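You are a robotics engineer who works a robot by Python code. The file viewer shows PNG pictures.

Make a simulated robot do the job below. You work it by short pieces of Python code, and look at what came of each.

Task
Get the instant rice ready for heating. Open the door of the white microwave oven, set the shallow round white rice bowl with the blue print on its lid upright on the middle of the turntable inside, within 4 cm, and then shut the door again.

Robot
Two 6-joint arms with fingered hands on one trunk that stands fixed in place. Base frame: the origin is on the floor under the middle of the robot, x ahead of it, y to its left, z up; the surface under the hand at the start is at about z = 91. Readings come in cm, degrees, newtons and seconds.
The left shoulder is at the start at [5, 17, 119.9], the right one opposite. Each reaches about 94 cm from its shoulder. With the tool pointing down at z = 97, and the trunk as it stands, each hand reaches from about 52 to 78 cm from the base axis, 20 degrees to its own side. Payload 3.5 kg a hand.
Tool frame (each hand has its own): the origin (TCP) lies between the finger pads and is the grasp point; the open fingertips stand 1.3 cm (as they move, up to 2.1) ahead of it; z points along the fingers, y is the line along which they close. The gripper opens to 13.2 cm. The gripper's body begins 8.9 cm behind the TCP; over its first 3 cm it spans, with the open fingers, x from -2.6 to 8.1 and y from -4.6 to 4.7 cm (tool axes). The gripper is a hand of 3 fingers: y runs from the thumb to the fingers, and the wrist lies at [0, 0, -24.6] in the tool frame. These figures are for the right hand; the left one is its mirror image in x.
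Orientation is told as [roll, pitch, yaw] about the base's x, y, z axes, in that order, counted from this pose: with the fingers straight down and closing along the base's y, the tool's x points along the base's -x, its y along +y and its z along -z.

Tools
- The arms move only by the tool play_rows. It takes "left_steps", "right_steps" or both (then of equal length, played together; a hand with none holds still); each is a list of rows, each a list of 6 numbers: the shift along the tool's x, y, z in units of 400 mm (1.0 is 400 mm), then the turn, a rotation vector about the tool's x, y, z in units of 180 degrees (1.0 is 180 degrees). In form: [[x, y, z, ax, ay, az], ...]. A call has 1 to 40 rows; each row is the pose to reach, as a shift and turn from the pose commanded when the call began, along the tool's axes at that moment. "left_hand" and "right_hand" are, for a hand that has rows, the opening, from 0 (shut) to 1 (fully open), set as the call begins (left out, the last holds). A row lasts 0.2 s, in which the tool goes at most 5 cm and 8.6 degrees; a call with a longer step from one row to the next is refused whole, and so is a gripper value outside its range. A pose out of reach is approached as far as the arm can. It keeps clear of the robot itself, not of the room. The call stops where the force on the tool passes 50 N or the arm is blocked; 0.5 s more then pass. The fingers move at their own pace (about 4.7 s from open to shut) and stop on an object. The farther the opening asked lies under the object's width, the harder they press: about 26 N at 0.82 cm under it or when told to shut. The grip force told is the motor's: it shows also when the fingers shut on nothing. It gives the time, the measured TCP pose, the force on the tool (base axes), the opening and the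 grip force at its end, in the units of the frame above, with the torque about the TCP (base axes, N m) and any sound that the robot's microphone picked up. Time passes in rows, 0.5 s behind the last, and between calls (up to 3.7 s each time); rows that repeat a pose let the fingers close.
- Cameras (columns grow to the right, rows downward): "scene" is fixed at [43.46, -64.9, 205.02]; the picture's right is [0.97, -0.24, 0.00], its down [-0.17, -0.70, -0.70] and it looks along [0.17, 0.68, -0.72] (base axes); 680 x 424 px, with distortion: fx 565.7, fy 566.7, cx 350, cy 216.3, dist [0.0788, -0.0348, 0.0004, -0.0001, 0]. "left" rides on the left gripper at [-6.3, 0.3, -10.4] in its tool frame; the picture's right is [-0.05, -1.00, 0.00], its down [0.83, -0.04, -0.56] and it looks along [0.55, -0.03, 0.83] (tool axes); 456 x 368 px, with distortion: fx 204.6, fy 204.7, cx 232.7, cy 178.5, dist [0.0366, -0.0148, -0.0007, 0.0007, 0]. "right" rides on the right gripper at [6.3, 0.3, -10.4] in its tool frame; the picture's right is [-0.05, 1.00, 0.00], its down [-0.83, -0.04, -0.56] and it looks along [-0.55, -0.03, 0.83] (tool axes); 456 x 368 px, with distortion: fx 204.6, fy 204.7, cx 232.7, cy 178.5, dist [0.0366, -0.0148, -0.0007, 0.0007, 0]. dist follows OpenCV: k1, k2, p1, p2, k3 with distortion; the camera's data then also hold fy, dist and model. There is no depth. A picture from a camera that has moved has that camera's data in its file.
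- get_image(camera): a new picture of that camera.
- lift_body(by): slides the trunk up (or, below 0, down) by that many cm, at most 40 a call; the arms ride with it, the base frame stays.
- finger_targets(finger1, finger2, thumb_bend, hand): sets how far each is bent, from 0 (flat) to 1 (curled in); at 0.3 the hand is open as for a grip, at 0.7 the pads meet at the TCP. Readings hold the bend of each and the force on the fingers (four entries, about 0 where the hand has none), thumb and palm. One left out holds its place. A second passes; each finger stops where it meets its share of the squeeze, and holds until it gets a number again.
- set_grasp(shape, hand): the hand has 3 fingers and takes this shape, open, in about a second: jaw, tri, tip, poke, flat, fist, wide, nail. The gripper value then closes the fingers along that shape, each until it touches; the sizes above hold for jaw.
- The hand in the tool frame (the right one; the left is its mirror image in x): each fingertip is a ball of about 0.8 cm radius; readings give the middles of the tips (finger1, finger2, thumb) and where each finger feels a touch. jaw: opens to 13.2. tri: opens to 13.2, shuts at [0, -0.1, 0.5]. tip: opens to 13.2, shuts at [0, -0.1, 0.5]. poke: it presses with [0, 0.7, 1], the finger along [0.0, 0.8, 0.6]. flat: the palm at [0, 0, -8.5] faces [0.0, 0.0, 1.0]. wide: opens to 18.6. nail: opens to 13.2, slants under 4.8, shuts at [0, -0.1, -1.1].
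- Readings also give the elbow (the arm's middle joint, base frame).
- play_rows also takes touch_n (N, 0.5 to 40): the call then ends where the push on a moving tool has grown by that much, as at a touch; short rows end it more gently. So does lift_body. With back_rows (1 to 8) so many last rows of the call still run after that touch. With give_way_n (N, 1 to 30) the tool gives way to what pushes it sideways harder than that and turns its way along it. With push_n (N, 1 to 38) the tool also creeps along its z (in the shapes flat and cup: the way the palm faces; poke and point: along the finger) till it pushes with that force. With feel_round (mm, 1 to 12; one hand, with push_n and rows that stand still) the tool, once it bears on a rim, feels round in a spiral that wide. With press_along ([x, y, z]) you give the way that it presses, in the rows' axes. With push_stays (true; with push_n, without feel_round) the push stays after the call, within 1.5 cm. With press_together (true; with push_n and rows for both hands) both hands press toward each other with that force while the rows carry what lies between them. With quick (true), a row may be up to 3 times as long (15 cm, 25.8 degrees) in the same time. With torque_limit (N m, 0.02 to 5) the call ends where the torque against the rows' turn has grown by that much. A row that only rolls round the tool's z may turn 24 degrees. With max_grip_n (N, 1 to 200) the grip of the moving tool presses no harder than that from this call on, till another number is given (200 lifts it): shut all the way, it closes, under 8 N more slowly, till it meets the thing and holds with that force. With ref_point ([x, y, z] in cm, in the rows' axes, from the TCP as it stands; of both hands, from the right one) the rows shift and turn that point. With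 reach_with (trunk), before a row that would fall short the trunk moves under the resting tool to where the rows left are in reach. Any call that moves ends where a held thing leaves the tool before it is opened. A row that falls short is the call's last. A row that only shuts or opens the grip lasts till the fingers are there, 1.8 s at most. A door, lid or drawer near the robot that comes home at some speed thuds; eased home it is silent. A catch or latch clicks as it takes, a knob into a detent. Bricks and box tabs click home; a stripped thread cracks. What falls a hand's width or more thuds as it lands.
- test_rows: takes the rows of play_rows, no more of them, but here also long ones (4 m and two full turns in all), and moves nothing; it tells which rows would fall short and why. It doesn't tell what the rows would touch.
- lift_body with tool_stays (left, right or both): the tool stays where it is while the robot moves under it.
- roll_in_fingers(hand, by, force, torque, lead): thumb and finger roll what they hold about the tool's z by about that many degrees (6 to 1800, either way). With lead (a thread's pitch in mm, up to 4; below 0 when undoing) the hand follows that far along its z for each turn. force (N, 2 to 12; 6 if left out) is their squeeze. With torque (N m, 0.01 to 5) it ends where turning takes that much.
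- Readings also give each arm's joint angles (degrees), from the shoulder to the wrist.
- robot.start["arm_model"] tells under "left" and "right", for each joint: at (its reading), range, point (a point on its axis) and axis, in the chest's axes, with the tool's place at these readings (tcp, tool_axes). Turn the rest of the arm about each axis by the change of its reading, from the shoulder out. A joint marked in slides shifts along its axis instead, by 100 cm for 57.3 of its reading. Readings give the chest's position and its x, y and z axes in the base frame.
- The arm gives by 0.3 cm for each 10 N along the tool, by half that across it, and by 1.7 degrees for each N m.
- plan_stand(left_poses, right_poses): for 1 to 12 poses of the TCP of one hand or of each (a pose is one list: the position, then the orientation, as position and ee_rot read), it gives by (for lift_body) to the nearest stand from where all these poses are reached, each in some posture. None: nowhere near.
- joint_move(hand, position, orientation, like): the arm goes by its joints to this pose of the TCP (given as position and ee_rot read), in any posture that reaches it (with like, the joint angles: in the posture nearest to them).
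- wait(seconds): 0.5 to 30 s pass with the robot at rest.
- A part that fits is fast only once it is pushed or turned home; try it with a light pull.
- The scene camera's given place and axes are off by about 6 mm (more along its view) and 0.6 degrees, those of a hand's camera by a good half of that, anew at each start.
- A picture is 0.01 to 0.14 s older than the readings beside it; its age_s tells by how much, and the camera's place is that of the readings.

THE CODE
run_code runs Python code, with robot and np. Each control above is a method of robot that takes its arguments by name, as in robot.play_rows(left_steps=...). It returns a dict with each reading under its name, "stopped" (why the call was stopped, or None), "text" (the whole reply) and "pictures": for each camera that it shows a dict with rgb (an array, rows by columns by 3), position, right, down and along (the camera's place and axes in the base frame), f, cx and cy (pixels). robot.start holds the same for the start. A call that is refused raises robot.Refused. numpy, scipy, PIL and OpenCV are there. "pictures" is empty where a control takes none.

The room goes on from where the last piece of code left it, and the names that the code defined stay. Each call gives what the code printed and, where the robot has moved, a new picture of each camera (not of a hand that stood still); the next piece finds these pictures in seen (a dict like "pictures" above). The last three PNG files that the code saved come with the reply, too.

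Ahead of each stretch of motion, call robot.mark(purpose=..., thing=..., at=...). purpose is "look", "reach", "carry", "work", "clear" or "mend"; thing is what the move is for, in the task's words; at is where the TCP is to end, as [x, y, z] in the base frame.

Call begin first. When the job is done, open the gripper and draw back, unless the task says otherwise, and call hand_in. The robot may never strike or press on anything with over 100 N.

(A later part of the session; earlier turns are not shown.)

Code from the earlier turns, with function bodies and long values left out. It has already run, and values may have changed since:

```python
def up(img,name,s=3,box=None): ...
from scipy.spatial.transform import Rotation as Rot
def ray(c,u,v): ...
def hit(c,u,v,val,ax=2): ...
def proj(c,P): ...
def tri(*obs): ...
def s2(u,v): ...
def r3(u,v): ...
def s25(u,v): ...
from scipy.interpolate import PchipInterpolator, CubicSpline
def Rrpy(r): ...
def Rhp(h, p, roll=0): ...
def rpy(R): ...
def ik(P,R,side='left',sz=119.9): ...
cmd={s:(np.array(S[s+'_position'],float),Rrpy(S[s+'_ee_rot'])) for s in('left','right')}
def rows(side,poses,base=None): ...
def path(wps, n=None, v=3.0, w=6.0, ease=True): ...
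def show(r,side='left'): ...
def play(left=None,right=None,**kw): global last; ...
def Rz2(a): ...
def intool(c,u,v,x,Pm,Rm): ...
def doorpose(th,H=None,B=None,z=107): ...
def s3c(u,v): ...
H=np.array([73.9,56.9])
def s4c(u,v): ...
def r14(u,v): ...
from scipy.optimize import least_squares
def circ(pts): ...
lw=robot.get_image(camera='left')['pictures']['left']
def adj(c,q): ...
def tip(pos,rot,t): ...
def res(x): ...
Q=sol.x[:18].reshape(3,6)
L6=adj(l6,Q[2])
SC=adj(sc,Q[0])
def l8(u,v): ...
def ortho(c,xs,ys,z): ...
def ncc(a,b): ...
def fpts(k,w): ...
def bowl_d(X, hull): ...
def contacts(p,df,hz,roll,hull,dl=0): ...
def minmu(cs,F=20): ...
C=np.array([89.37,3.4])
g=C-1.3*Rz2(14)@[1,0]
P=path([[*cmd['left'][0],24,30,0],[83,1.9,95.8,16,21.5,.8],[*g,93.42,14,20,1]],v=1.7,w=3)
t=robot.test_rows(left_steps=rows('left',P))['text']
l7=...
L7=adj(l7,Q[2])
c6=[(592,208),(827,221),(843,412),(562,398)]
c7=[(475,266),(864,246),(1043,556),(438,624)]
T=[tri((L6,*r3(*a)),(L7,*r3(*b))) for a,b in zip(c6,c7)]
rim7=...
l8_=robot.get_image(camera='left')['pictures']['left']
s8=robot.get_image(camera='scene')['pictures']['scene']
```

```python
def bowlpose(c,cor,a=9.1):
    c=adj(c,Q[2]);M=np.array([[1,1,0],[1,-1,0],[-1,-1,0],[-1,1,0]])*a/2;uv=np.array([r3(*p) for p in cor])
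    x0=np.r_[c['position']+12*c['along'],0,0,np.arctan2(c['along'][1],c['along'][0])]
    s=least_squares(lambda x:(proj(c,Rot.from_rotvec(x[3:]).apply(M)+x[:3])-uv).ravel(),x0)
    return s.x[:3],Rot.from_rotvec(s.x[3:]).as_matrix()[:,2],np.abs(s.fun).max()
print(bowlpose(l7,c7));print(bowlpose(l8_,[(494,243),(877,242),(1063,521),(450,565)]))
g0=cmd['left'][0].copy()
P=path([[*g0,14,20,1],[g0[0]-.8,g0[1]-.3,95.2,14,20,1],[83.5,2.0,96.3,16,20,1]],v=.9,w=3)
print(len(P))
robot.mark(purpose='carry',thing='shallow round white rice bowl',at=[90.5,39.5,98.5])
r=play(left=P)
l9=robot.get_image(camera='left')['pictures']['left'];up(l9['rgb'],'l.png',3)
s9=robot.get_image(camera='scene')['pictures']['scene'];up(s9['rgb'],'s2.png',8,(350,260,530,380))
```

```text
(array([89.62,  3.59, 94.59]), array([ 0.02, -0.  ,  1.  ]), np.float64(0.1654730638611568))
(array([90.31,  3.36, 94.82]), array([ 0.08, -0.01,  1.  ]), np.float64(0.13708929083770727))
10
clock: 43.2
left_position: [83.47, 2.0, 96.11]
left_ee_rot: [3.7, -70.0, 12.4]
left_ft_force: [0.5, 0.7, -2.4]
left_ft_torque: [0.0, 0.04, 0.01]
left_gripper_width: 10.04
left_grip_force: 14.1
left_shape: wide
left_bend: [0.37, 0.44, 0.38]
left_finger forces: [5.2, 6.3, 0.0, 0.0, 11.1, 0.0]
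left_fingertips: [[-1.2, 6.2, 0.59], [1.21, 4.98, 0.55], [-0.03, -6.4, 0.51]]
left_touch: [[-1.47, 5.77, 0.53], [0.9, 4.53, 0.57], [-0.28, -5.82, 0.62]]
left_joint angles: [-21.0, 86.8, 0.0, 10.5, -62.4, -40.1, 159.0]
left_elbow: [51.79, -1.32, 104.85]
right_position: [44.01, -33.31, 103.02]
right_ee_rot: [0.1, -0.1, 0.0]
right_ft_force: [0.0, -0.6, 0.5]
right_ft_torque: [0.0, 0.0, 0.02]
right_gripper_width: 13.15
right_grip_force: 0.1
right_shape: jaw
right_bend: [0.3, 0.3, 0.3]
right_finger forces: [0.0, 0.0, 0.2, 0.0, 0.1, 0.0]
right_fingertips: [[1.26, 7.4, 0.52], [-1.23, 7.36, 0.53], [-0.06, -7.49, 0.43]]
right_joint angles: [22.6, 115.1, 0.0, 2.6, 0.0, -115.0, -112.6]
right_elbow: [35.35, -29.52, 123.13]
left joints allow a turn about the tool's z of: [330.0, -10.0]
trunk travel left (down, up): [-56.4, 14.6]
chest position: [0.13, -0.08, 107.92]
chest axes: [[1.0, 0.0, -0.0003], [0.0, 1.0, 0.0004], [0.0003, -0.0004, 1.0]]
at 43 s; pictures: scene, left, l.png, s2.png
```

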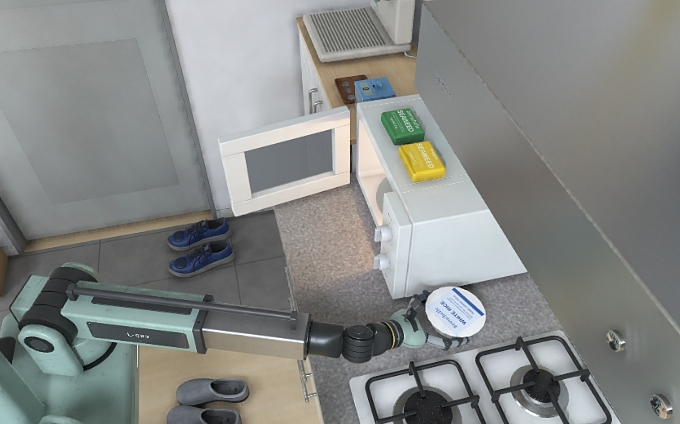

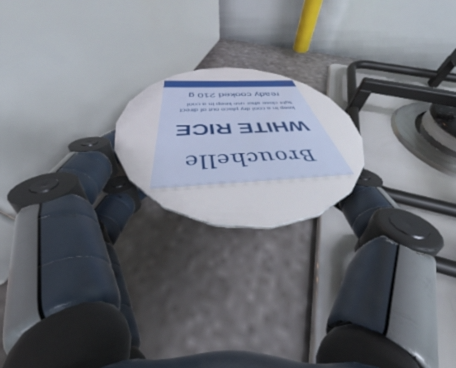

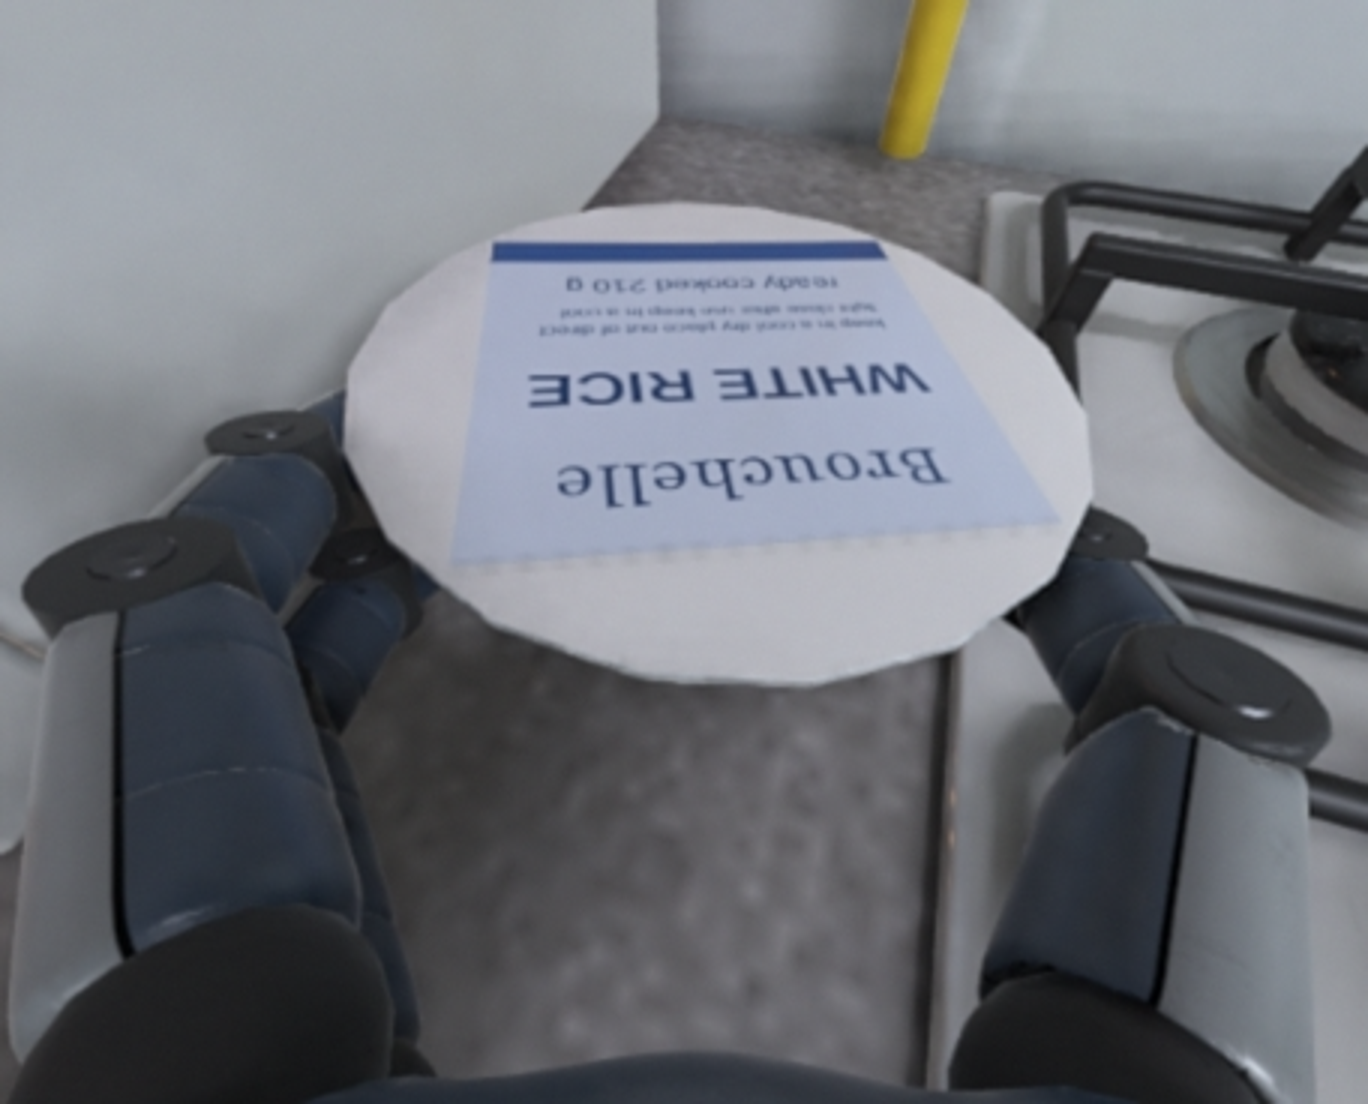

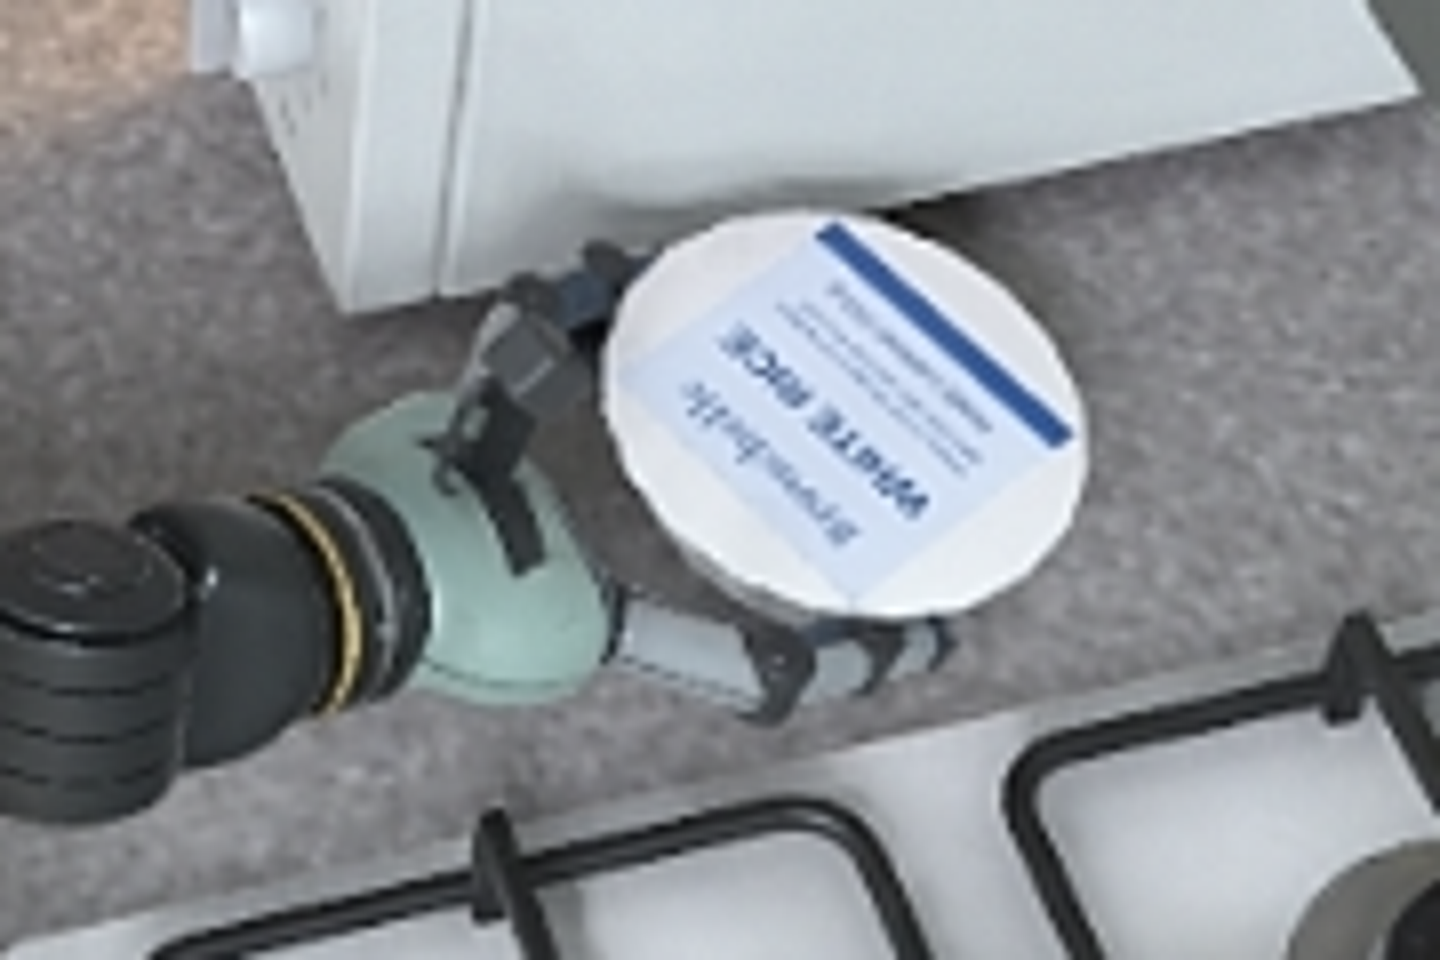

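```python
off=np.array([2.15,-0.45])
def tcpw(x,y,z,h,p=20,ro=1): return [*(np.array([x,y])-Rz2(h)@off),z,h,p,ro]
boxes=dict(panel=([74.1,12.1,92],[110,23.2,118.2]),wallr=([77.2,12.1,92],[110,24.7,118.2]),knob=([70.2,15.2,98],[75,20,113.2]),floor=([77.2,12,92],[110,58,94.8]),top=([77.2,12,115.1],[110,58,118.2]),walll=([77.2,55.3,92],[110,58,118.2]),hob=([61,-28,91],[109,-6,96.2]))
def bd(X,b): return np.linalg.norm(np.maximum(0,np.maximum(np.array(b[0])-X,X-np.array(b[1]))),axis=1)
def handpts(P,R,w=11,bowl=True):
    X=[];rad=[]
    for k in range(3):
        a,b,_=fpts(k,w);X+=list(a[::3]);rad+=list(b[::3]+.2)
    for p,q in [((0,2,-11),3),((0,-2,-11),3),((0,0,-15),4),((0,0,-19),4.2),((0,0,-24.6),6),((-6.5,0,-10.8),2.2)]: X.append(p);rad.append(q)
    X=np.array(X,float)@R.T+P
    if bowl:
        h=np.degrees(np.arctan2(R[1,2],R[0,2]));c=P[:2]+Rz2(h)@off
        for a in range(0,360,15):
            X=np.r_[X,[[*(c+Rz2(a)@[6.8,0]),P[2]+1.6]],[[*(c+Rz2(a)@[5,0]),P[2]-2.4]]];rad+=[0,0]
    return X,np.array(rad)
def clear(Ps,w=11,bowl=True,th=82):
    o={}
    for i,(P_,R_) in enumerate(Ps):
        X,rad=handpts(P_,R_,w,bowl)
        d={k:(bd(X,b)-rad).min() for k,b in boxes.items()}
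        Xd=X.copy();Xd[:,:2]=(X[:,:2]-H)@Rz2(th).T+H
        d['door']=(bd(Xd,([73.9,22.8,92],[76.9,57,118.2]))-rad).min();d['bar']=(bd(Xd,([70,25.9,96],[70,25.9,114.2]))-rad-.7).min()
        for k,v in d.items():
            if k not in o or v<o[k][0]: o[k]=(round(float(v),1),i)
    return o
W=[[*cmd['left'][0],16,20,1],tcpw(76,1.8,100.5,24),tcpw(67,4,103.5,35),tcpw(61.8,11,104.5,47),tcpw(60.7,18,104.5,53),tcpw(61.5,25,104.3,54),tcpw(65,32.5,103.5,48),tcpw(71,38,102.3,33,19)]
P=path(W,v=2.6,w=4.5);print(len(P));print(np.array([[*p[0],*ik(*p,sz=107.9)[:5]] for p in P])[::2]);print(clear(P))
print(robot.test_rows(left_steps=rows('left',P))['text'])
```

```text
26
[[ 83.11   1.92  96.49  60.09 -21.25  -2.85  40.71  62.15]
 [ 79.97   1.5   97.95  57.87 -23.46  -1.51  45.27  62.9 ]
 [ 75.24   1.34  99.96  54.85 -26.85   0.51  52.93  64.2 ]
 [ 70.27   1.66 101.83  52.07 -30.4    2.59  61.68  65.59]
 [ 65.51   2.92 103.37  49.73 -33.32   4.49  70.88  67.03]
 [ 61.77   6.11 104.22  47.85 -33.75   5.69  78.73  68.27]
 [ 59.72  10.93 104.5   46.24 -30.81   6.24  82.45  68.81]
 [ 59.05  16.14 104.5   44.94 -25.83   6.42  82.02  68.7 ]
 [ 59.48  21.31 104.39  43.74 -19.53   6.45  77.14  67.74]
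 [ 60.69  26.3  104.1   43.16 -12.57   6.15  69.87  66.06]
 [ 63.05  30.92 103.54  43.12  -4.72   5.41  58.33  62.49]
 [ 66.08  34.75 102.89  43.85   3.1    4.26  44.54  56.24]
 [ 68.61  36.95 102.37  44.97   8.68   3.21  33.64  47.55]]
{'panel': (2.9, 0), 'wallr': (2.9, 0), 'knob': (2.5, 13), 'floor': (3.0, 0), 'top': (10.9, 22), 'walll': (11.6, 25), 'hob': (0.5, 0), 'door': (8.6, 25), 'bar': (23.8, 22)}
every row is in reach
left fingertips at the last pose, as now bent (base frame): [[66.4, 42.9, 103.3], [66.3, 41.5, 101.0], [72.8, 32.1, 101.9]]
at 43 s; pictures: scene
```

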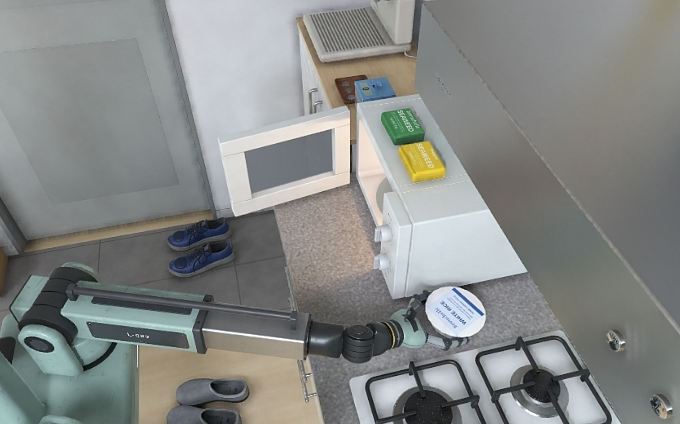

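```python
r=play(left=P)
l10=robot.get_image(camera='left')['pictures']['left'];up(l10['rgb'],'l.png',3)
```

```text
clock: 49.4
left_position: [69.05, 37.24, 102.18]
left_ee_rot: [4.1, -70.8, 29.0]
left_ft_force: [-0.3, 0.3, -2.6]
left_ft_torque: [0.01, 0.04, 0.01]
left_gripper_width: 10.01
left_grip_force: 13.7
left_shape: wide
left_bend: [0.37, 0.44, 0.38]
left_finger forces: [4.8, 6.5, 0.0, 0.1, 10.9, 0.1]
left_fingertips: [[-1.21, 6.2, 0.52], [1.21, 4.98, 0.55], [-0.03, -6.4, 0.51]]
left_touch: [[-1.49, 5.7, 0.49], [0.91, 4.57, 0.6], [-0.28, -5.75, 0.61]]
left_joint angles: [9.4, 93.0, 0.0, 1.9, -45.9, -32.4, 137.9]
left_elbow: [39.87, 22.8, 109.97]
right_position: [43.99, -33.27, 103.04]
right_ee_rot: [0.1, -0.1, 0.0]
right_ft_force: [-0.2, -0.8, 0.0]
right_ft_torque: [-0.01, 0.01, -0.01]
right_gripper_width: 13.15
right_grip_force: 0.2
right_shape: jaw
right_bend: [0.3, 0.3, 0.3]
right_finger forces: [0.1, 0.0, 0.0, 0.0, 0.0, 0.1]
right_fingertips: [[1.26, 7.4, 0.52], [-1.23, 7.36, 0.53], [-0.06, -7.49, 0.43]]
right_joint angles: [22.6, 115.1, 0.0, 2.6, 0.0, -115.0, -112.6]
right_elbow: [35.35, -29.52, 123.13]
left joints allow a turn about the tool's z of: [310.0, -30.0]
trunk travel left (down, up): [-56.4, 14.6]
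chest position: [0.12, -0.04, 107.92]
chest axes: [[1.0, 0.0, -0.0001], [0.0, 1.0, 0.0], [0.0001, 0.0, 1.0]]
at 49 s; pictures: scene, left, l.png
```

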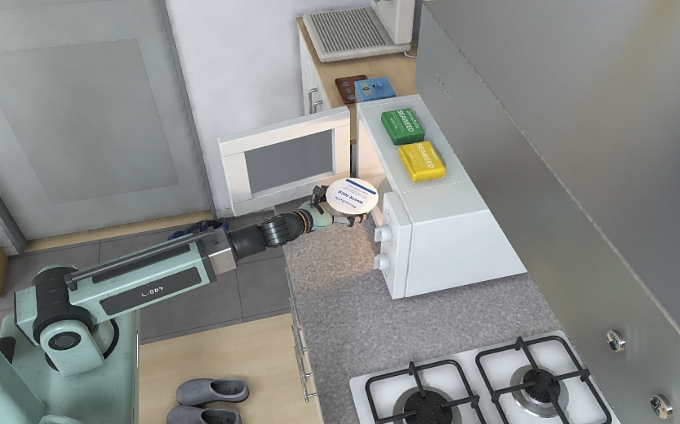

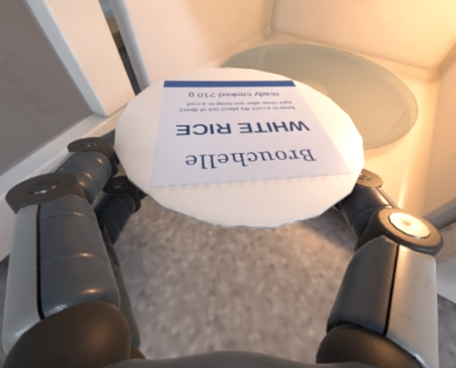

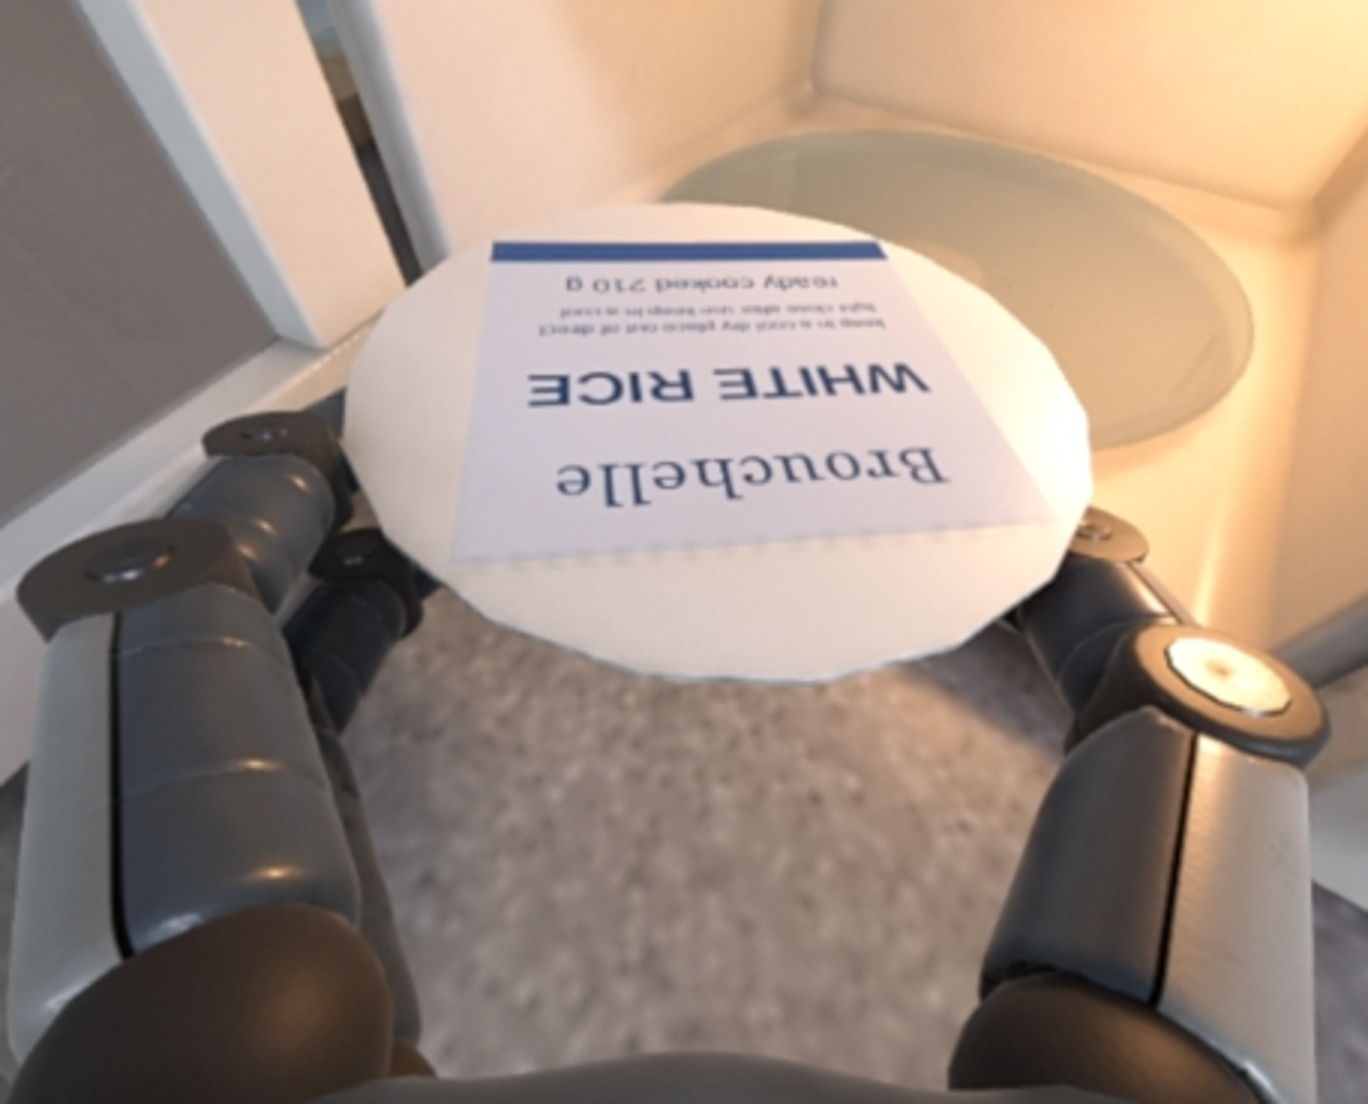

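```python
L10=adj(l10,Q[2]);LW=adj(lw,Q[2])
t10=[(663,197),(720,157),(800,135),(890,128),(1000,144),(1100,176),(1190,228),(1243,290),(1253,340),(1230,392),(1170,432),(1100,447)]
tw=[(298,208),(281,270),(293,335),(338,388),(400,415),(470,424),(540,412),(598,383),(643,330),(664,265),(655,212)]
def f(q):
    return np.r_[[np.linalg.norm(hit(L10,*r3(*p),q[2])[:2]-q[:2])-q[3] for p in t10],[np.linalg.norm(hit(LW,*r3(*p),q[2])[:2]-q[:2])-q[3] for p in tw]]
s=least_squares(f,[92.5,40,96,13.7]);print(s.x,np.abs(s.fun).max());TT=s.x
bp=bowlpose(l10,[(493,242),(877,241),(1062,519),(449,563)]);print(bp, Rz2(-33)@(bp[0][:2]-np.array(r['left_position'][:2])),Rz2(-33)@bp[1][:2])
W=[[*cmd['left'][0],33,19,1],tcpw(81,39.6,101.3,22,18),tcpw(TT[0],TT[1],100,15,17.5)]
P=path(W,v=2.4,w=3.5);print(len(P));print(np.array([[*p[0],*ik(*p,sz=107.9)[:5]] for p in P]));print(clear(P))
print(robot.test_rows(left_steps=rows('left',P))['text'])
```

```text
[92.4  39.95 96.13 13.6 ] 0.23038583010101732
(array([ 71.05,  38.11, 104.12]), array([ 0.07, -0.  ,  1.  ]), np.float64(0.31413748751919)) [ 2.16 -0.36] [ 0.05 -0.04]
12
[[ 69.34  37.31 102.26  45.47   9.67   2.98  31.61  45.19]
 [ 70.5   37.62 102.15  46.41  10.51   2.7   29.67  42.72]
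 [ 72.44  38.11 101.96  48.04  11.76   2.27  26.78  38.18]
 [ 74.78  38.62 101.72  50.1   12.99   1.79  23.94  32.23]
 [ 77.13  39.02 101.48  52.25  13.86   1.36  21.8   26.22]
 [ 79.49  39.27 101.23  54.45  14.36   0.97  20.3   20.81]
 [ 81.86  39.46 100.97  56.68  14.69   0.61  19.16  15.6 ]
 [ 84.23  39.62 100.7   58.95  14.91   0.28  18.3   10.58]
 [ 86.62  39.75 100.43  61.24  14.99  -0.03  17.67   6.17]
 [ 88.61  39.81 100.19  63.17  14.94  -0.26  17.3    3.26]
 [ 89.81  39.82 100.05  64.32  14.86  -0.4   17.12   1.94]
 [ 90.21  39.82 100.    64.71  14.83  -0.44  17.07   1.59]]
{'panel': (6.3, 11), 'wallr': (6.2, 4), 'knob': (7.9, 11), 'floor': (2.8, 11), 'top': (2.8, 7), 'walll': (8.2, 11), 'hob': (29.6, 0), 'door': (7.9, 4), 'bar': (23.2, 4)}
every row is in reach
left fingertips at the last pose, as now bent (base frame): [[89.4, 46.0, 101.0], [89.0, 44.7, 98.7], [92.3, 33.8, 99.6]]
at 49 s; pictures: scene
```

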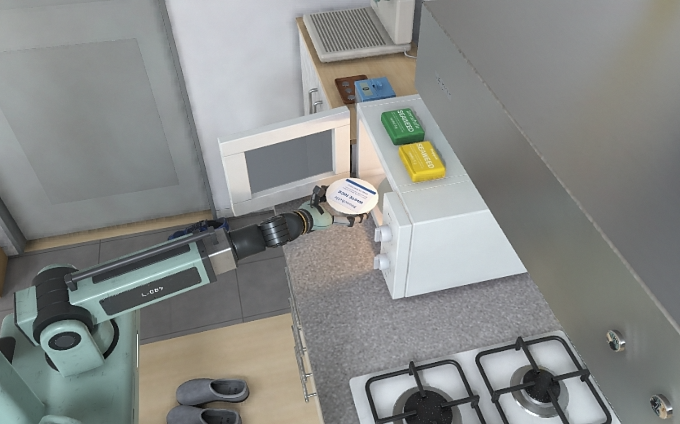

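```python
W=[[*cmd['left'][0],33,19,1],tcpw(81,39.6,101.2,22,18.5),tcpw(TT[0],TT[1],99.4,15,18.5)]
P=path(W,v=2.4,w=3.5);print(clear(P))
robot.mark(purpose='carry',thing='shallow round white rice bowl',at=[90.2,39.8,98.1])
r=play(left=P)
if not r['stopped']:
    p0,Rr=cmd['left']
    dz=np.cumsum([.2,.2,.2]+[.12]*14)
    r=play(left=[(p0-[0,0,d],Rr) for d in dz],touch_n=2)
l11=robot.get_image(camera='left')['pictures']['left'];up(l11['rgb'],'l.png',3)
```

```text
{'panel': (6.3, 12), 'wallr': (6.2, 5), 'knob': (7.9, 12), 'floor': (2.2, 12), 'top': (3.0, 8), 'walll': (8.2, 12), 'hob': (29.6, 0), 'door': (7.9, 4), 'bar': (23.2, 5)}
clock: 52.3
left_position: [90.26, 39.82, 99.2]
left_ee_rot: [3.5, -71.0, 11.7]
left_ft_force: [-0.7, -0.1, -1.1]
left_ft_torque: [-0.01, 0.05, 0.01]
left_gripper_width: 10.01
left_grip_force: 14.2
left_shape: wide
left_bend: [0.37, 0.44, 0.38]
left_finger forces: [4.8, 6.5, 0.0, 0.0, 10.9, 0.0]
left_fingertips: [[-1.21, 6.2, 0.52], [1.21, 4.98, 0.55], [-0.03, -6.4, 0.51]]
left_touch: [[-1.62, 5.77, 0.52], [0.93, 4.57, 0.57], [-0.32, -5.71, 0.53]]
left_joint angles: [14.8, 89.4, 0.0, 13.1, -2.1, -18.3, 91.0]
left_elbow: [58.07, 30.9, 107.51]
right_position: [43.83, -33.23, 103.0]
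right_ee_rot: [0.1, -0.1, 0.0]
right_ft_force: [-0.3, 0.1, 0.0]
right_ft_torque: [-0.01, 0.03, 0.0]
right_gripper_width: 13.15
right_grip_force: 0.1
right_shape: jaw
right_bend: [0.3, 0.3, 0.3]
right_finger forces: [0.0, 0.0, 0.1, 0.0, 0.0, 0.0]
right_fingertips: [[1.26, 7.4, 0.52], [-1.23, 7.36, 0.53], [-0.06, -7.49, 0.43]]
right_joint angles: [22.6, 115.1, 0.0, 2.6, 0.0, -115.0, -112.6]
right_elbow: [35.35, -29.52, 123.13]
left joints allow a turn about the tool's z of: [260.0, -80.0]
trunk travel left (down, up): [-56.4, 14.6]
chest position: [0.14, -0.03, 107.92]
chest axes: [[1.0, 0.0, -0.0004], [0.0, 1.0, -0.0001], [0.0004, 0.0001, 1.0]]
clock: 54.9
left_position: [90.17, 39.8, 98.17]
left_ee_rot: [4.1, -71.1, 11.3]
left_ft_force: [-0.3, 0.0, -0.3]
left_ft_torque: [0.05, 0.04, -0.02]
left_gripper_width: 9.99
left_grip_force: 13.6
left_shape: wide
left_bend: [0.37, 0.44, 0.38]
left_finger forces: [4.6, 8.2, 0.1, 0.0, 10.5, 0.0]
left_fingertips: [[-1.21, 6.2, 0.52], [1.21, 4.98, 0.55], [-0.03, -6.4, 0.51]]
left_touch: [[-1.42, 5.79, 0.37], [1.04, 4.75, 0.65], [-0.24, -5.86, 0.65]]
left_joint angles: [14.8, 88.3, 0.0, 13.2, -2.3, -17.2, 91.1]
left_elbow: [58.18, 30.82, 106.55]
right_position: [43.8, -33.24, 102.99]
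right_ee_rot: [0.1, -0.1, 0.0]
right_ft_force: [0.3, -0.4, -0.2]
right_ft_torque: [0.03, 0.0, -0.01]
right_gripper_width: 13.15
right_grip_force: 0.0
right_shape: jaw
right_bend: [0.3, 0.3, 0.3]
right_finger forces: [0.0, 0.1, 0.1, 0.0, 0.1, 0.0]
right_fingertips: [[1.26, 7.4, 0.52], [-1.23, 7.36, 0.53], [-0.06, -7.49, 0.43]]
right_joint angles: [22.6, 115.1, 0.0, 2.6, 0.0, -115.0, -112.6]
right_elbow: [35.35, -29.52, 123.13]
left joints allow a turn about the tool's z of: [260.0, -80.0]
trunk travel left (down, up): [-56.5, 14.5]
chest position: [0.12, -0.04, 107.92]
chest axes: [[1.0, 0.0, -0.0002], [0.0, 1.0, 0.0], [0.0002, 0.0, 1.0]]
stopped in row 11 (left hand): the force on the tool changed by as much as was asked; the commanded pose now lies on the row's line, as far along as the tool got
at 55 s; pictures: scene, left, l.png
```

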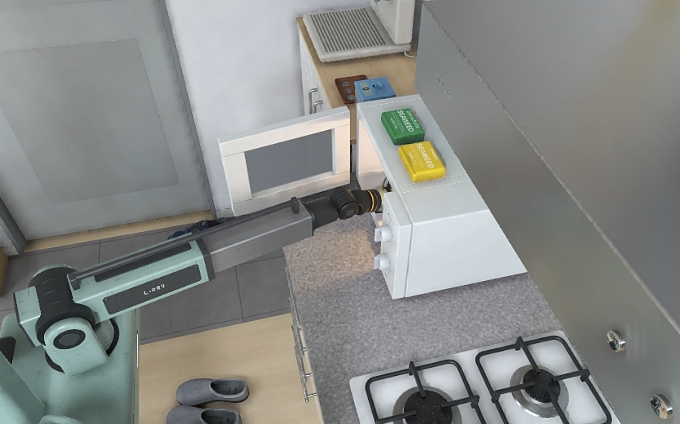

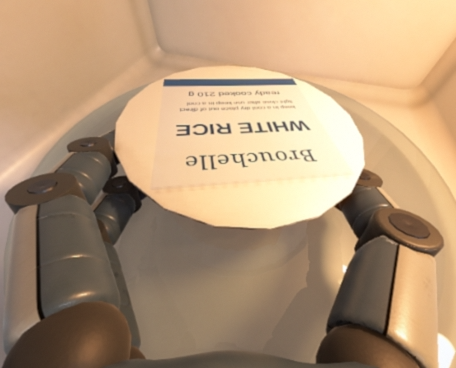

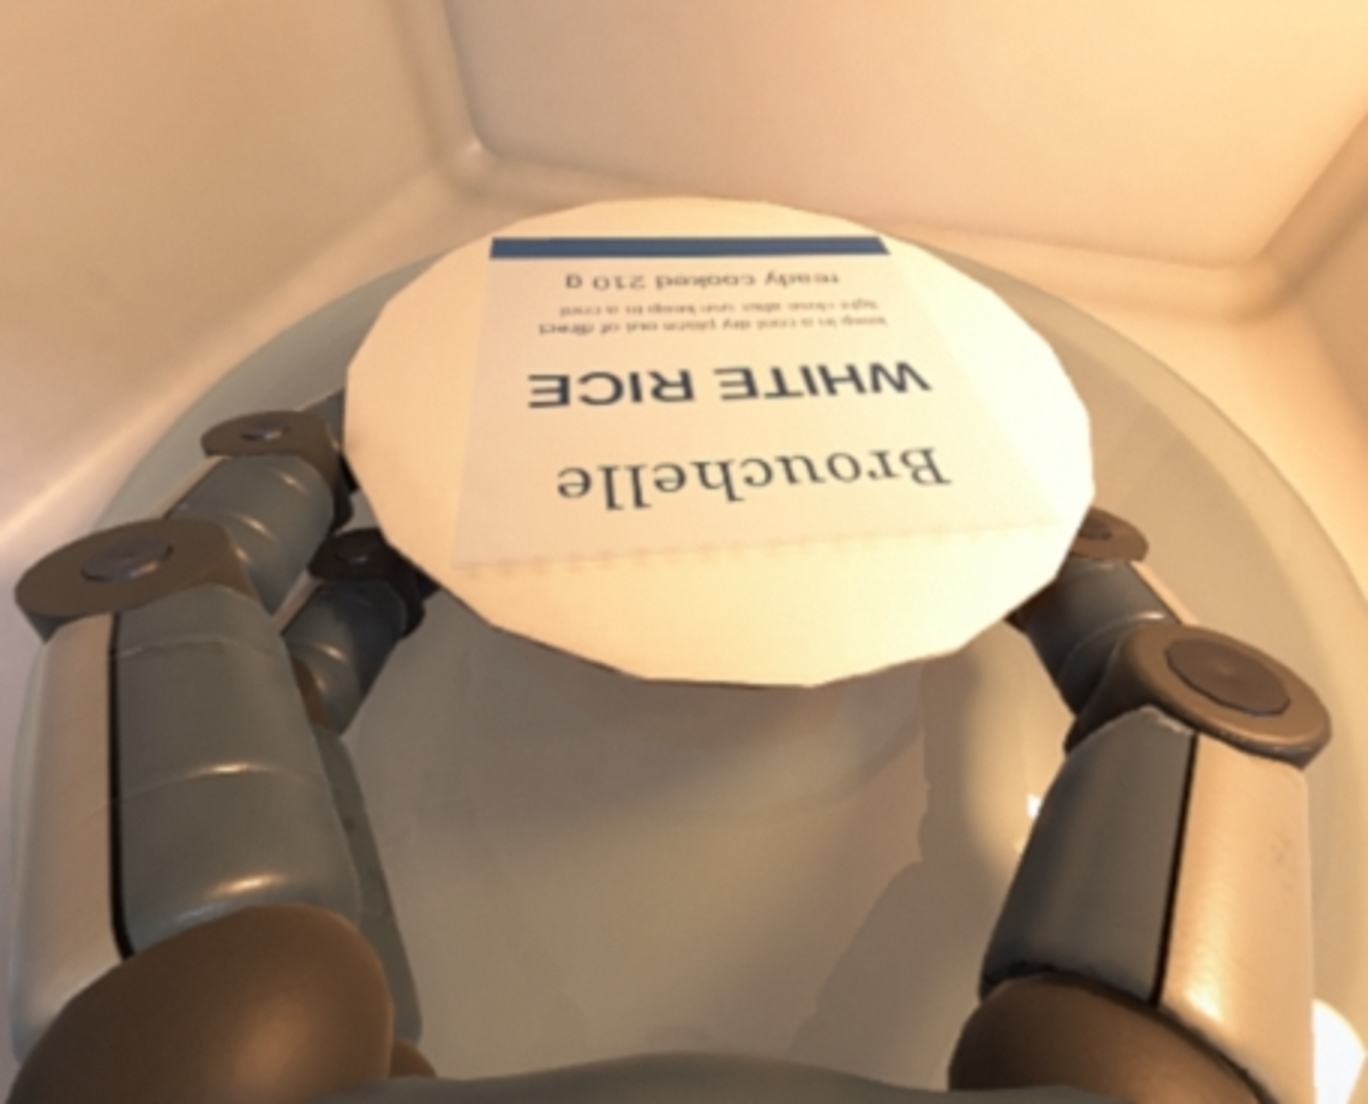

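```python
cmd['left']=(np.array([*p0[:2],98.33]),Rr)
W=[[*cmd['left'][0],15,18.5,1],[85.5,38.55,99.4,15,18.5,1],[79,37.3,101.5,14,19,0],[71.5,37.3,105.5,11,20,0]]
P=path(W,v=2.4);print(clear(P,15.5,False))
t=robot.test_rows(left_steps=rows('left',P))['text'];print(t)
assert t.startswith('every')
robot.mark(purpose='clear',thing='shallow round white rice bowl',at=[71.5,37.3,105.5])
r=play(left=[cmd['left']]*2,left_hand=0.84)
assert r['left_gripper_width']>14.5 and not r['stopped']
l12=robot.get_image(camera='left')['pictures']['left']
r=play(left=P)
l13=robot.get_image(camera='left')['pictures']['left'];up(l13['rgb'],'l.png',3)
```

```text
{'panel': (4.3, 6), 'wallr': (2.8, 6), 'knob': (7.5, 8), 'floor': (1.7, 0), 'top': (3.6, 4), 'walll': (6.3, 0), 'hob': (33.7, 4), 'door': (6.5, 11), 'bar': (17.6, 11)}
every row is in reach
left fingertips at the last pose, as now bent (base frame): [[71.2, 43.5, 106.3], [70.7, 42.2, 104.1], [73.2, 31.1, 105.1]]
clock: 56.7
left_position: [90.18, 39.8, 98.18]
left_ee_rot: [3.5, -71.1, 11.7]
left_ft_force: [0.0, 0.5, 0.3]
left_mean force: [-0.11, -0.15, 0.0]
left_ft_torque: [0.0, 0.02, 0.01]
left_gripper_width: 15.79
left_grip_force: 0.0
left_shape: wide
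left_bend: [0.19, 0.19, 0.1]
left_finger forces: [0.0, 0.0, 0.0, 0.0, 0.0, 0.0]
left_fingertips: [[-1.26, 8.66, -0.27], [1.16, 8.64, -0.27], [-0.04, -8.69, -0.38]]
left_joint angles: [14.8, 88.4, 0.0, 13.2, -2.2, -17.2, 91.1]
left_elbow: [58.18, 30.82, 106.55]
right_position: [43.8, -33.23, 103.0]
right_ee_rot: [0.1, -0.1, 0.0]
right_ft_force: [-0.1, 0.0, 0.2]
right_mean force: [-0.09, 0.02, -0.07]
right_ft_torque: [-0.02, -0.02, 0.02]
right_gripper_width: 13.15
right_grip_force: 0.0
right_shape: jaw
right_bend: [0.3, 0.3, 0.3]
right_finger forces: [0.0, 0.0, 0.1, 0.0, 0.1, 0.0]
right_fingertips: [[1.26, 7.4, 0.52], [-1.23, 7.36, 0.53], [-0.06, -7.49, 0.43]]
right_joint angles: [22.6, 115.1, 0.0, 2.6, 0.0, -115.0, -112.6]
right_elbow: [35.35, -29.52, 123.13]
left joints allow a turn about the tool's z of: [260.0, -80.0]
trunk travel left (down, up): [-56.5, 14.5]
chest position: [0.12, -0.04, 107.92]
chest axes: [[1.0, 0.0, -0.0002], [0.0, 1.0, 0.0], [0.0002, 0.0, 1.0]]
clock: 59.6
left_position: [71.54, 37.28, 105.28]
left_ee_rot: [1.0, -70.1, 10.1]
left_ft_force: [-0.4, 0.3, 0.1]
left_ft_torque: [0.0, -0.01, 0.03]
left_gripper_width: 15.79
left_grip_force: 0.1
left_shape: wide
left_bend: [0.19, 0.19, 0.1]
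left_finger forces: [0.1, 0.0, 0.0, 0.0, 0.1, 0.0]
left_fingertips: [[-1.26, 8.66, -0.27], [1.16, 8.64, -0.27], [-0.04, -8.69, -0.38]]
left_joint angles: [19.9, 97.1, 0.0, 2.8, 17.7, -28.4, 70.9]
left_elbow: [39.26, 29.61, 112.88]
right_position: [43.78, -33.24, 103.01]
right_ee_rot: [0.1, -0.1, 0.0]
right_ft_force: [-0.5, 0.4, -1.3]
right_ft_torque: [0.03, 0.01, 0.01]
right_gripper_width: 13.15
right_grip_force: 0.0
right_shape: jaw
right_bend: [0.3, 0.3, 0.3]
right_finger forces: [0.0, 0.0, 0.1, 0.0, 0.0, 0.0]
right_fingertips: [[1.26, 7.4, 0.52], [-1.23, 7.36, 0.53], [-0.06, -7.49, 0.43]]
right_joint angles: [22.6, 115.1, 0.0, 2.6, 0.0, -115.0, -112.6]
right_elbow: [35.35, -29.52, 123.13]
left joints allow a turn about the tool's z of: [240.0, -100.0]
trunk travel left (down, up): [-56.5, 14.5]
chest position: [0.1, -0.04, 107.92]
chest axes: [[1.0, 0.0, 0.0], [0.0, 1.0, 0.0], [0.0, 0.0, 1.0]]
at 60 s; pictures: scene, left, l.png
```

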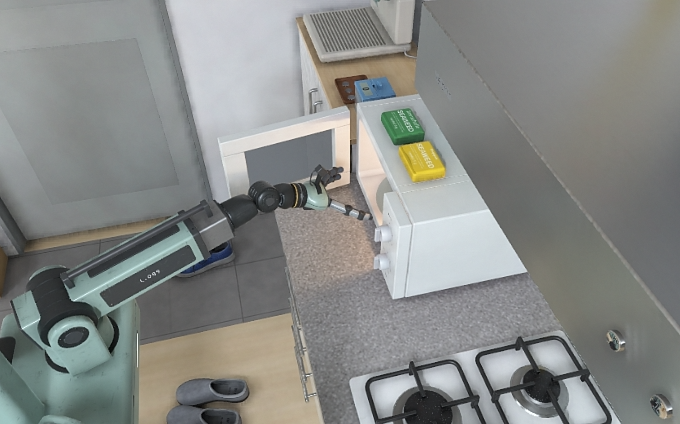

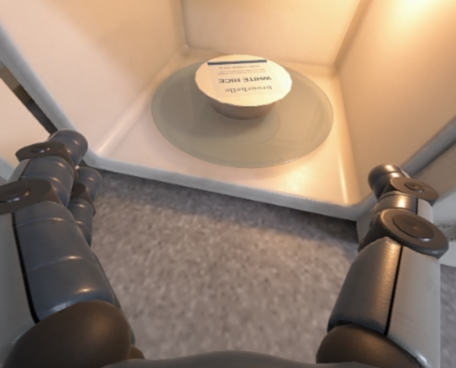

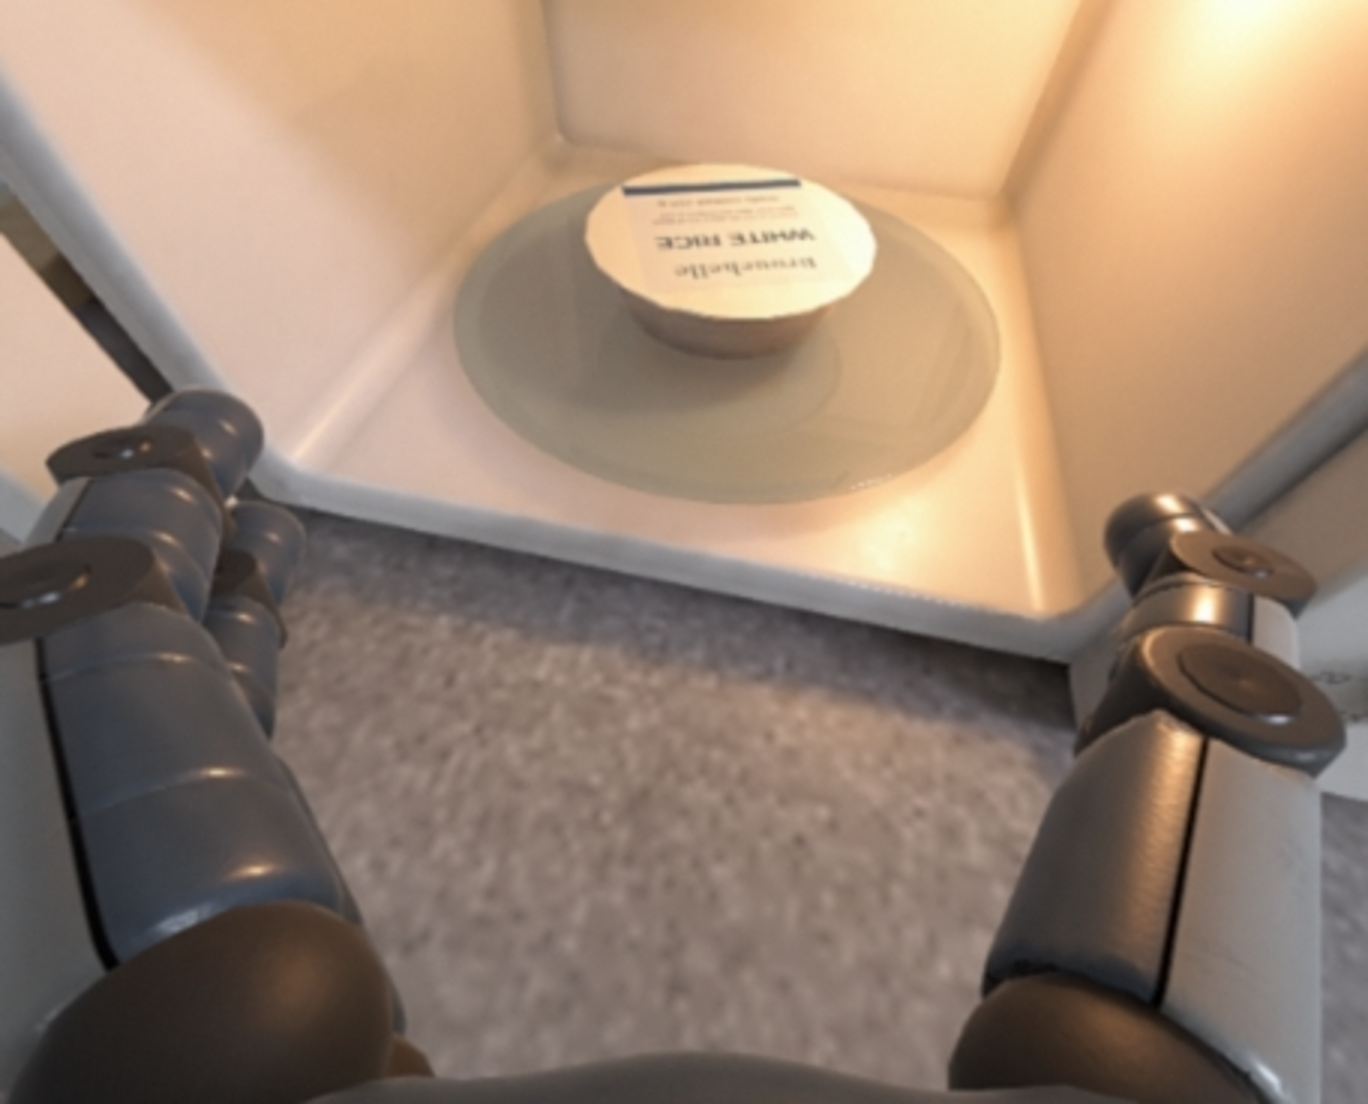

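```python
L13=adj(l13,Q[2])
print('turntable',circ([hit(L13,*r3(*p),96.2) for p in [(600,187),(520,220),(468,275),(454,325),(480,400),(560,460),(660,494),(770,503),(880,484),(965,430),(1000,350),(975,280),(900,222)]]))
print('lid',circ([hit(L13,*r3(*p),99.85) for p in [(586,232),(603,198),(660,169),(725,164),(800,177),(855,207),(876,247),(860,283),(810,311),(745,319),(680,311),(622,285),(596,262)]]))
s13=robot.get_image(camera='scene')['pictures']['scene'];up(s13['rgb'],'s2.png',5,(180,70,480,310))
H=np.array([74.0,57.2]);print([hit(SC,*s4c(*p),117.8) for p in [(829,180),(186,325),(195,352)]])
hp=PchipInterpolator([-5,0,20,40,60,82,100],[-4,-4,-20,-34,-42,-44,-42])
def pushpose(th,rad=26.5):
    h=float(hp(th));return (np.array([*(H+Rz2(-th)@[-1.75,-rad]),115.7]),Rhp(h,20))
pp=pushpose(91)[0]
W=[[*cmd['left'][0],11,20],[66.5,38,113.5,3,20],[59,43,122,-10,20],[51,53,123.5,-26,20],[47.8,59.3,120,-39,20],[*pp,float(hp(91)),20]]
Pa=path(W,v=3.2,ease=True);print(pp,len(Pa));print(clear(Pa[:9],15,False),clear(Pa[8:],10,False),clear(Pa[-6:],6,False))
ths=[90,88,86,84,82.5,81,79,76,72,67.5,63,58.5,54,49.5,45,40.5,36,31.5,27.5,23.5,20,17,14.5,12.5,11,10]
Pb=[pushpose(t) for t in ths]
print(np.array([[*p[0],*ik(*p,sz=107.9)[:5]] for p in Pa+Pb])[::2])
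for t in (82,60,40,20,0): print(t,clear([pushpose(t)],4.7,False,th=t))
print(robot.test_rows(left_steps=rows('left',(Pa+Pb[::2])[:40]))['text'])
```

```text
turntable (array([92.03, 39.78, 13.36]), np.float64(0.16614342811105232))
lid (array([91.7 , 39.87,  6.55]), np.float64(0.07610340096394008))
[array([ 74.32,  57.52, 117.8 ]), array([ 40.51,  53.64, 117.8 ]), array([ 40.73,  51.37, 117.8 ])]
[ 47.53  59.41 115.7 ] 18
{'panel': (4.8, 0), 'wallr': (5.1, 0), 'knob': (7.7, 0), 'floor': (11.1, 0), 'top': (7.9, 2), 'walll': (11.1, 0), 'hob': (35.2, 0), 'door': (1.9, 7), 'bar': (12.0, 8)} {'panel': (21.8, 0), 'wallr': (23.3, 0), 'knob': (22.9, 0), 'floor': (30.8, 0), 'top': (16.9, 0), 'walll': (17.8, 0), 'hob': (50.2, 0), 'door': (0.5, 7), 'bar': (0.3, 9)} {'panel': (36.4, 0), 'wallr': (37.6, 0), 'knob': (37.5, 0), 'floor': (32.6, 5), 'top': (24.0, 0), 'walll': (24.0, 0), 'hob': (62.7, 0), 'door': (1.8, 3), 'bar': (0.4, 5)}
[[ 71.24  37.3  105.98  46.79  20.18   7.98  29.53 -18.49]
 [ 69.1   37.5  109.65  45.86  23.08  12.82  36.33 -25.65]
 [ 65.65  38.26 114.69  45.4   28.72  19.58  47.68 -35.43]
 [ 61.87  40.59 119.78  46.96  37.01  25.62  61.11 -45.74]
 [ 57.98  43.95 122.31  49.42  46.21  27.52  73.57 -56.24]
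 [ 53.86  48.79 123.23  53.34  55.55  26.45  86.12 -65.38]
 [ 50.38  54.11 123.37  59.04  62.5   23.88  98.33 -71.75]
 [ 47.85  59.25 120.25  65.17  66.39  18.58 109.76 -74.77]
 [ 47.54  59.41 116.32  65.73  66.22  14.85 112.76 -74.19]
 [ 47.5   58.95 115.7   65.35  66.02  14.37 112.96 -74.04]
 [ 47.44  57.1  115.7   63.81  65.33  14.73 112.71 -74.14]
 [ 47.5   55.48 115.7   62.46  64.62  15.06 112.25 -74.18]
 [ 47.65  53.86 115.7   61.1   63.82  15.4  111.55 -74.18]
 [ 48.26  50.68 115.7   58.47  61.89  16.11 109.55 -74.02]
 [ 49.59  46.73 115.7   55.42  58.72  17.02 105.9  -73.46]
 [ 51.53  43.04 115.7   52.74  54.8   17.92 100.8  -72.29]
 [ 54.02  39.7  115.7   50.16  50.12  18.87  93.37 -70.01]
 [ 57.01  36.79 115.7   48.22  44.62  19.66  84.61 -66.52]
 [ 60.21  34.5  115.7   46.9   38.66  20.24  74.76 -61.43]
 [ 63.29  32.9  115.7   46.51  33.02  20.42  65.77 -55.41]
 [ 65.67  31.98 115.7   46.54  28.58  20.4   58.66 -49.18]
 [ 67.23  31.52 115.7   46.73  25.61  20.31  54.04 -44.02]]
82 {'panel': (40.0, 0), 'wallr': (40.9, 0), 'knob': (40.0, 0), 'floor': (32.7, 0), 'top': (25.8, 0), 'walll': (25.8, 0), 'hob': (62.6, 0), 'door': (-1.1, 0), 'bar': (2.1, 0)}
60 {'panel': (31.0, 0), 'wallr': (32.1, 0), 'knob': (30.7, 0), 'floor': (30.6, 0), 'top': (23.2, 0), 'walll': (24.5, 0), 'hob': (53.0, 0), 'door': (-0.8, 0), 'bar': (0.9, 0)}
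40 {'panel': (22.2, 0), 'wallr': (23.6, 0), 'knob': (21.2, 0), 'floor': (26.8, 0), 'top': (18.1, 0), 'walll': (22.8, 0), 'hob': (44.9, 0), 'door': (-0.1, 0), 'bar': (0.5, 0)}
20 {'panel': (12.2, 0), 'wallr': (14.5, 0), 'knob': (11.6, 0), 'floor': (22.4, 0), 'top': (11.0, 0), 'walll': (21.3, 0), 'hob': (39.6, 0), 'door': (-0.2, 0), 'bar': (0.4, 0)}
0 {'panel': (3.5, 0), 'wallr': (4.5, 0), 'knob': (5.8, 0), 'floor': (19.1, 0), 'top': (2.8, 0), 'walll': (19.7, 0), 'hob': (36.4, 0), 'door': (-0.5, 0), 'bar': (0.4, 0)}
every row is in reach
left fingertips at the last pose, as now bent (base frame): [[69.1, 39.9, 116.8], [68.4, 40.0, 114.5], [65.2, 23.0, 115.6]]
at 60 s; pictures: scene, s2.png
```

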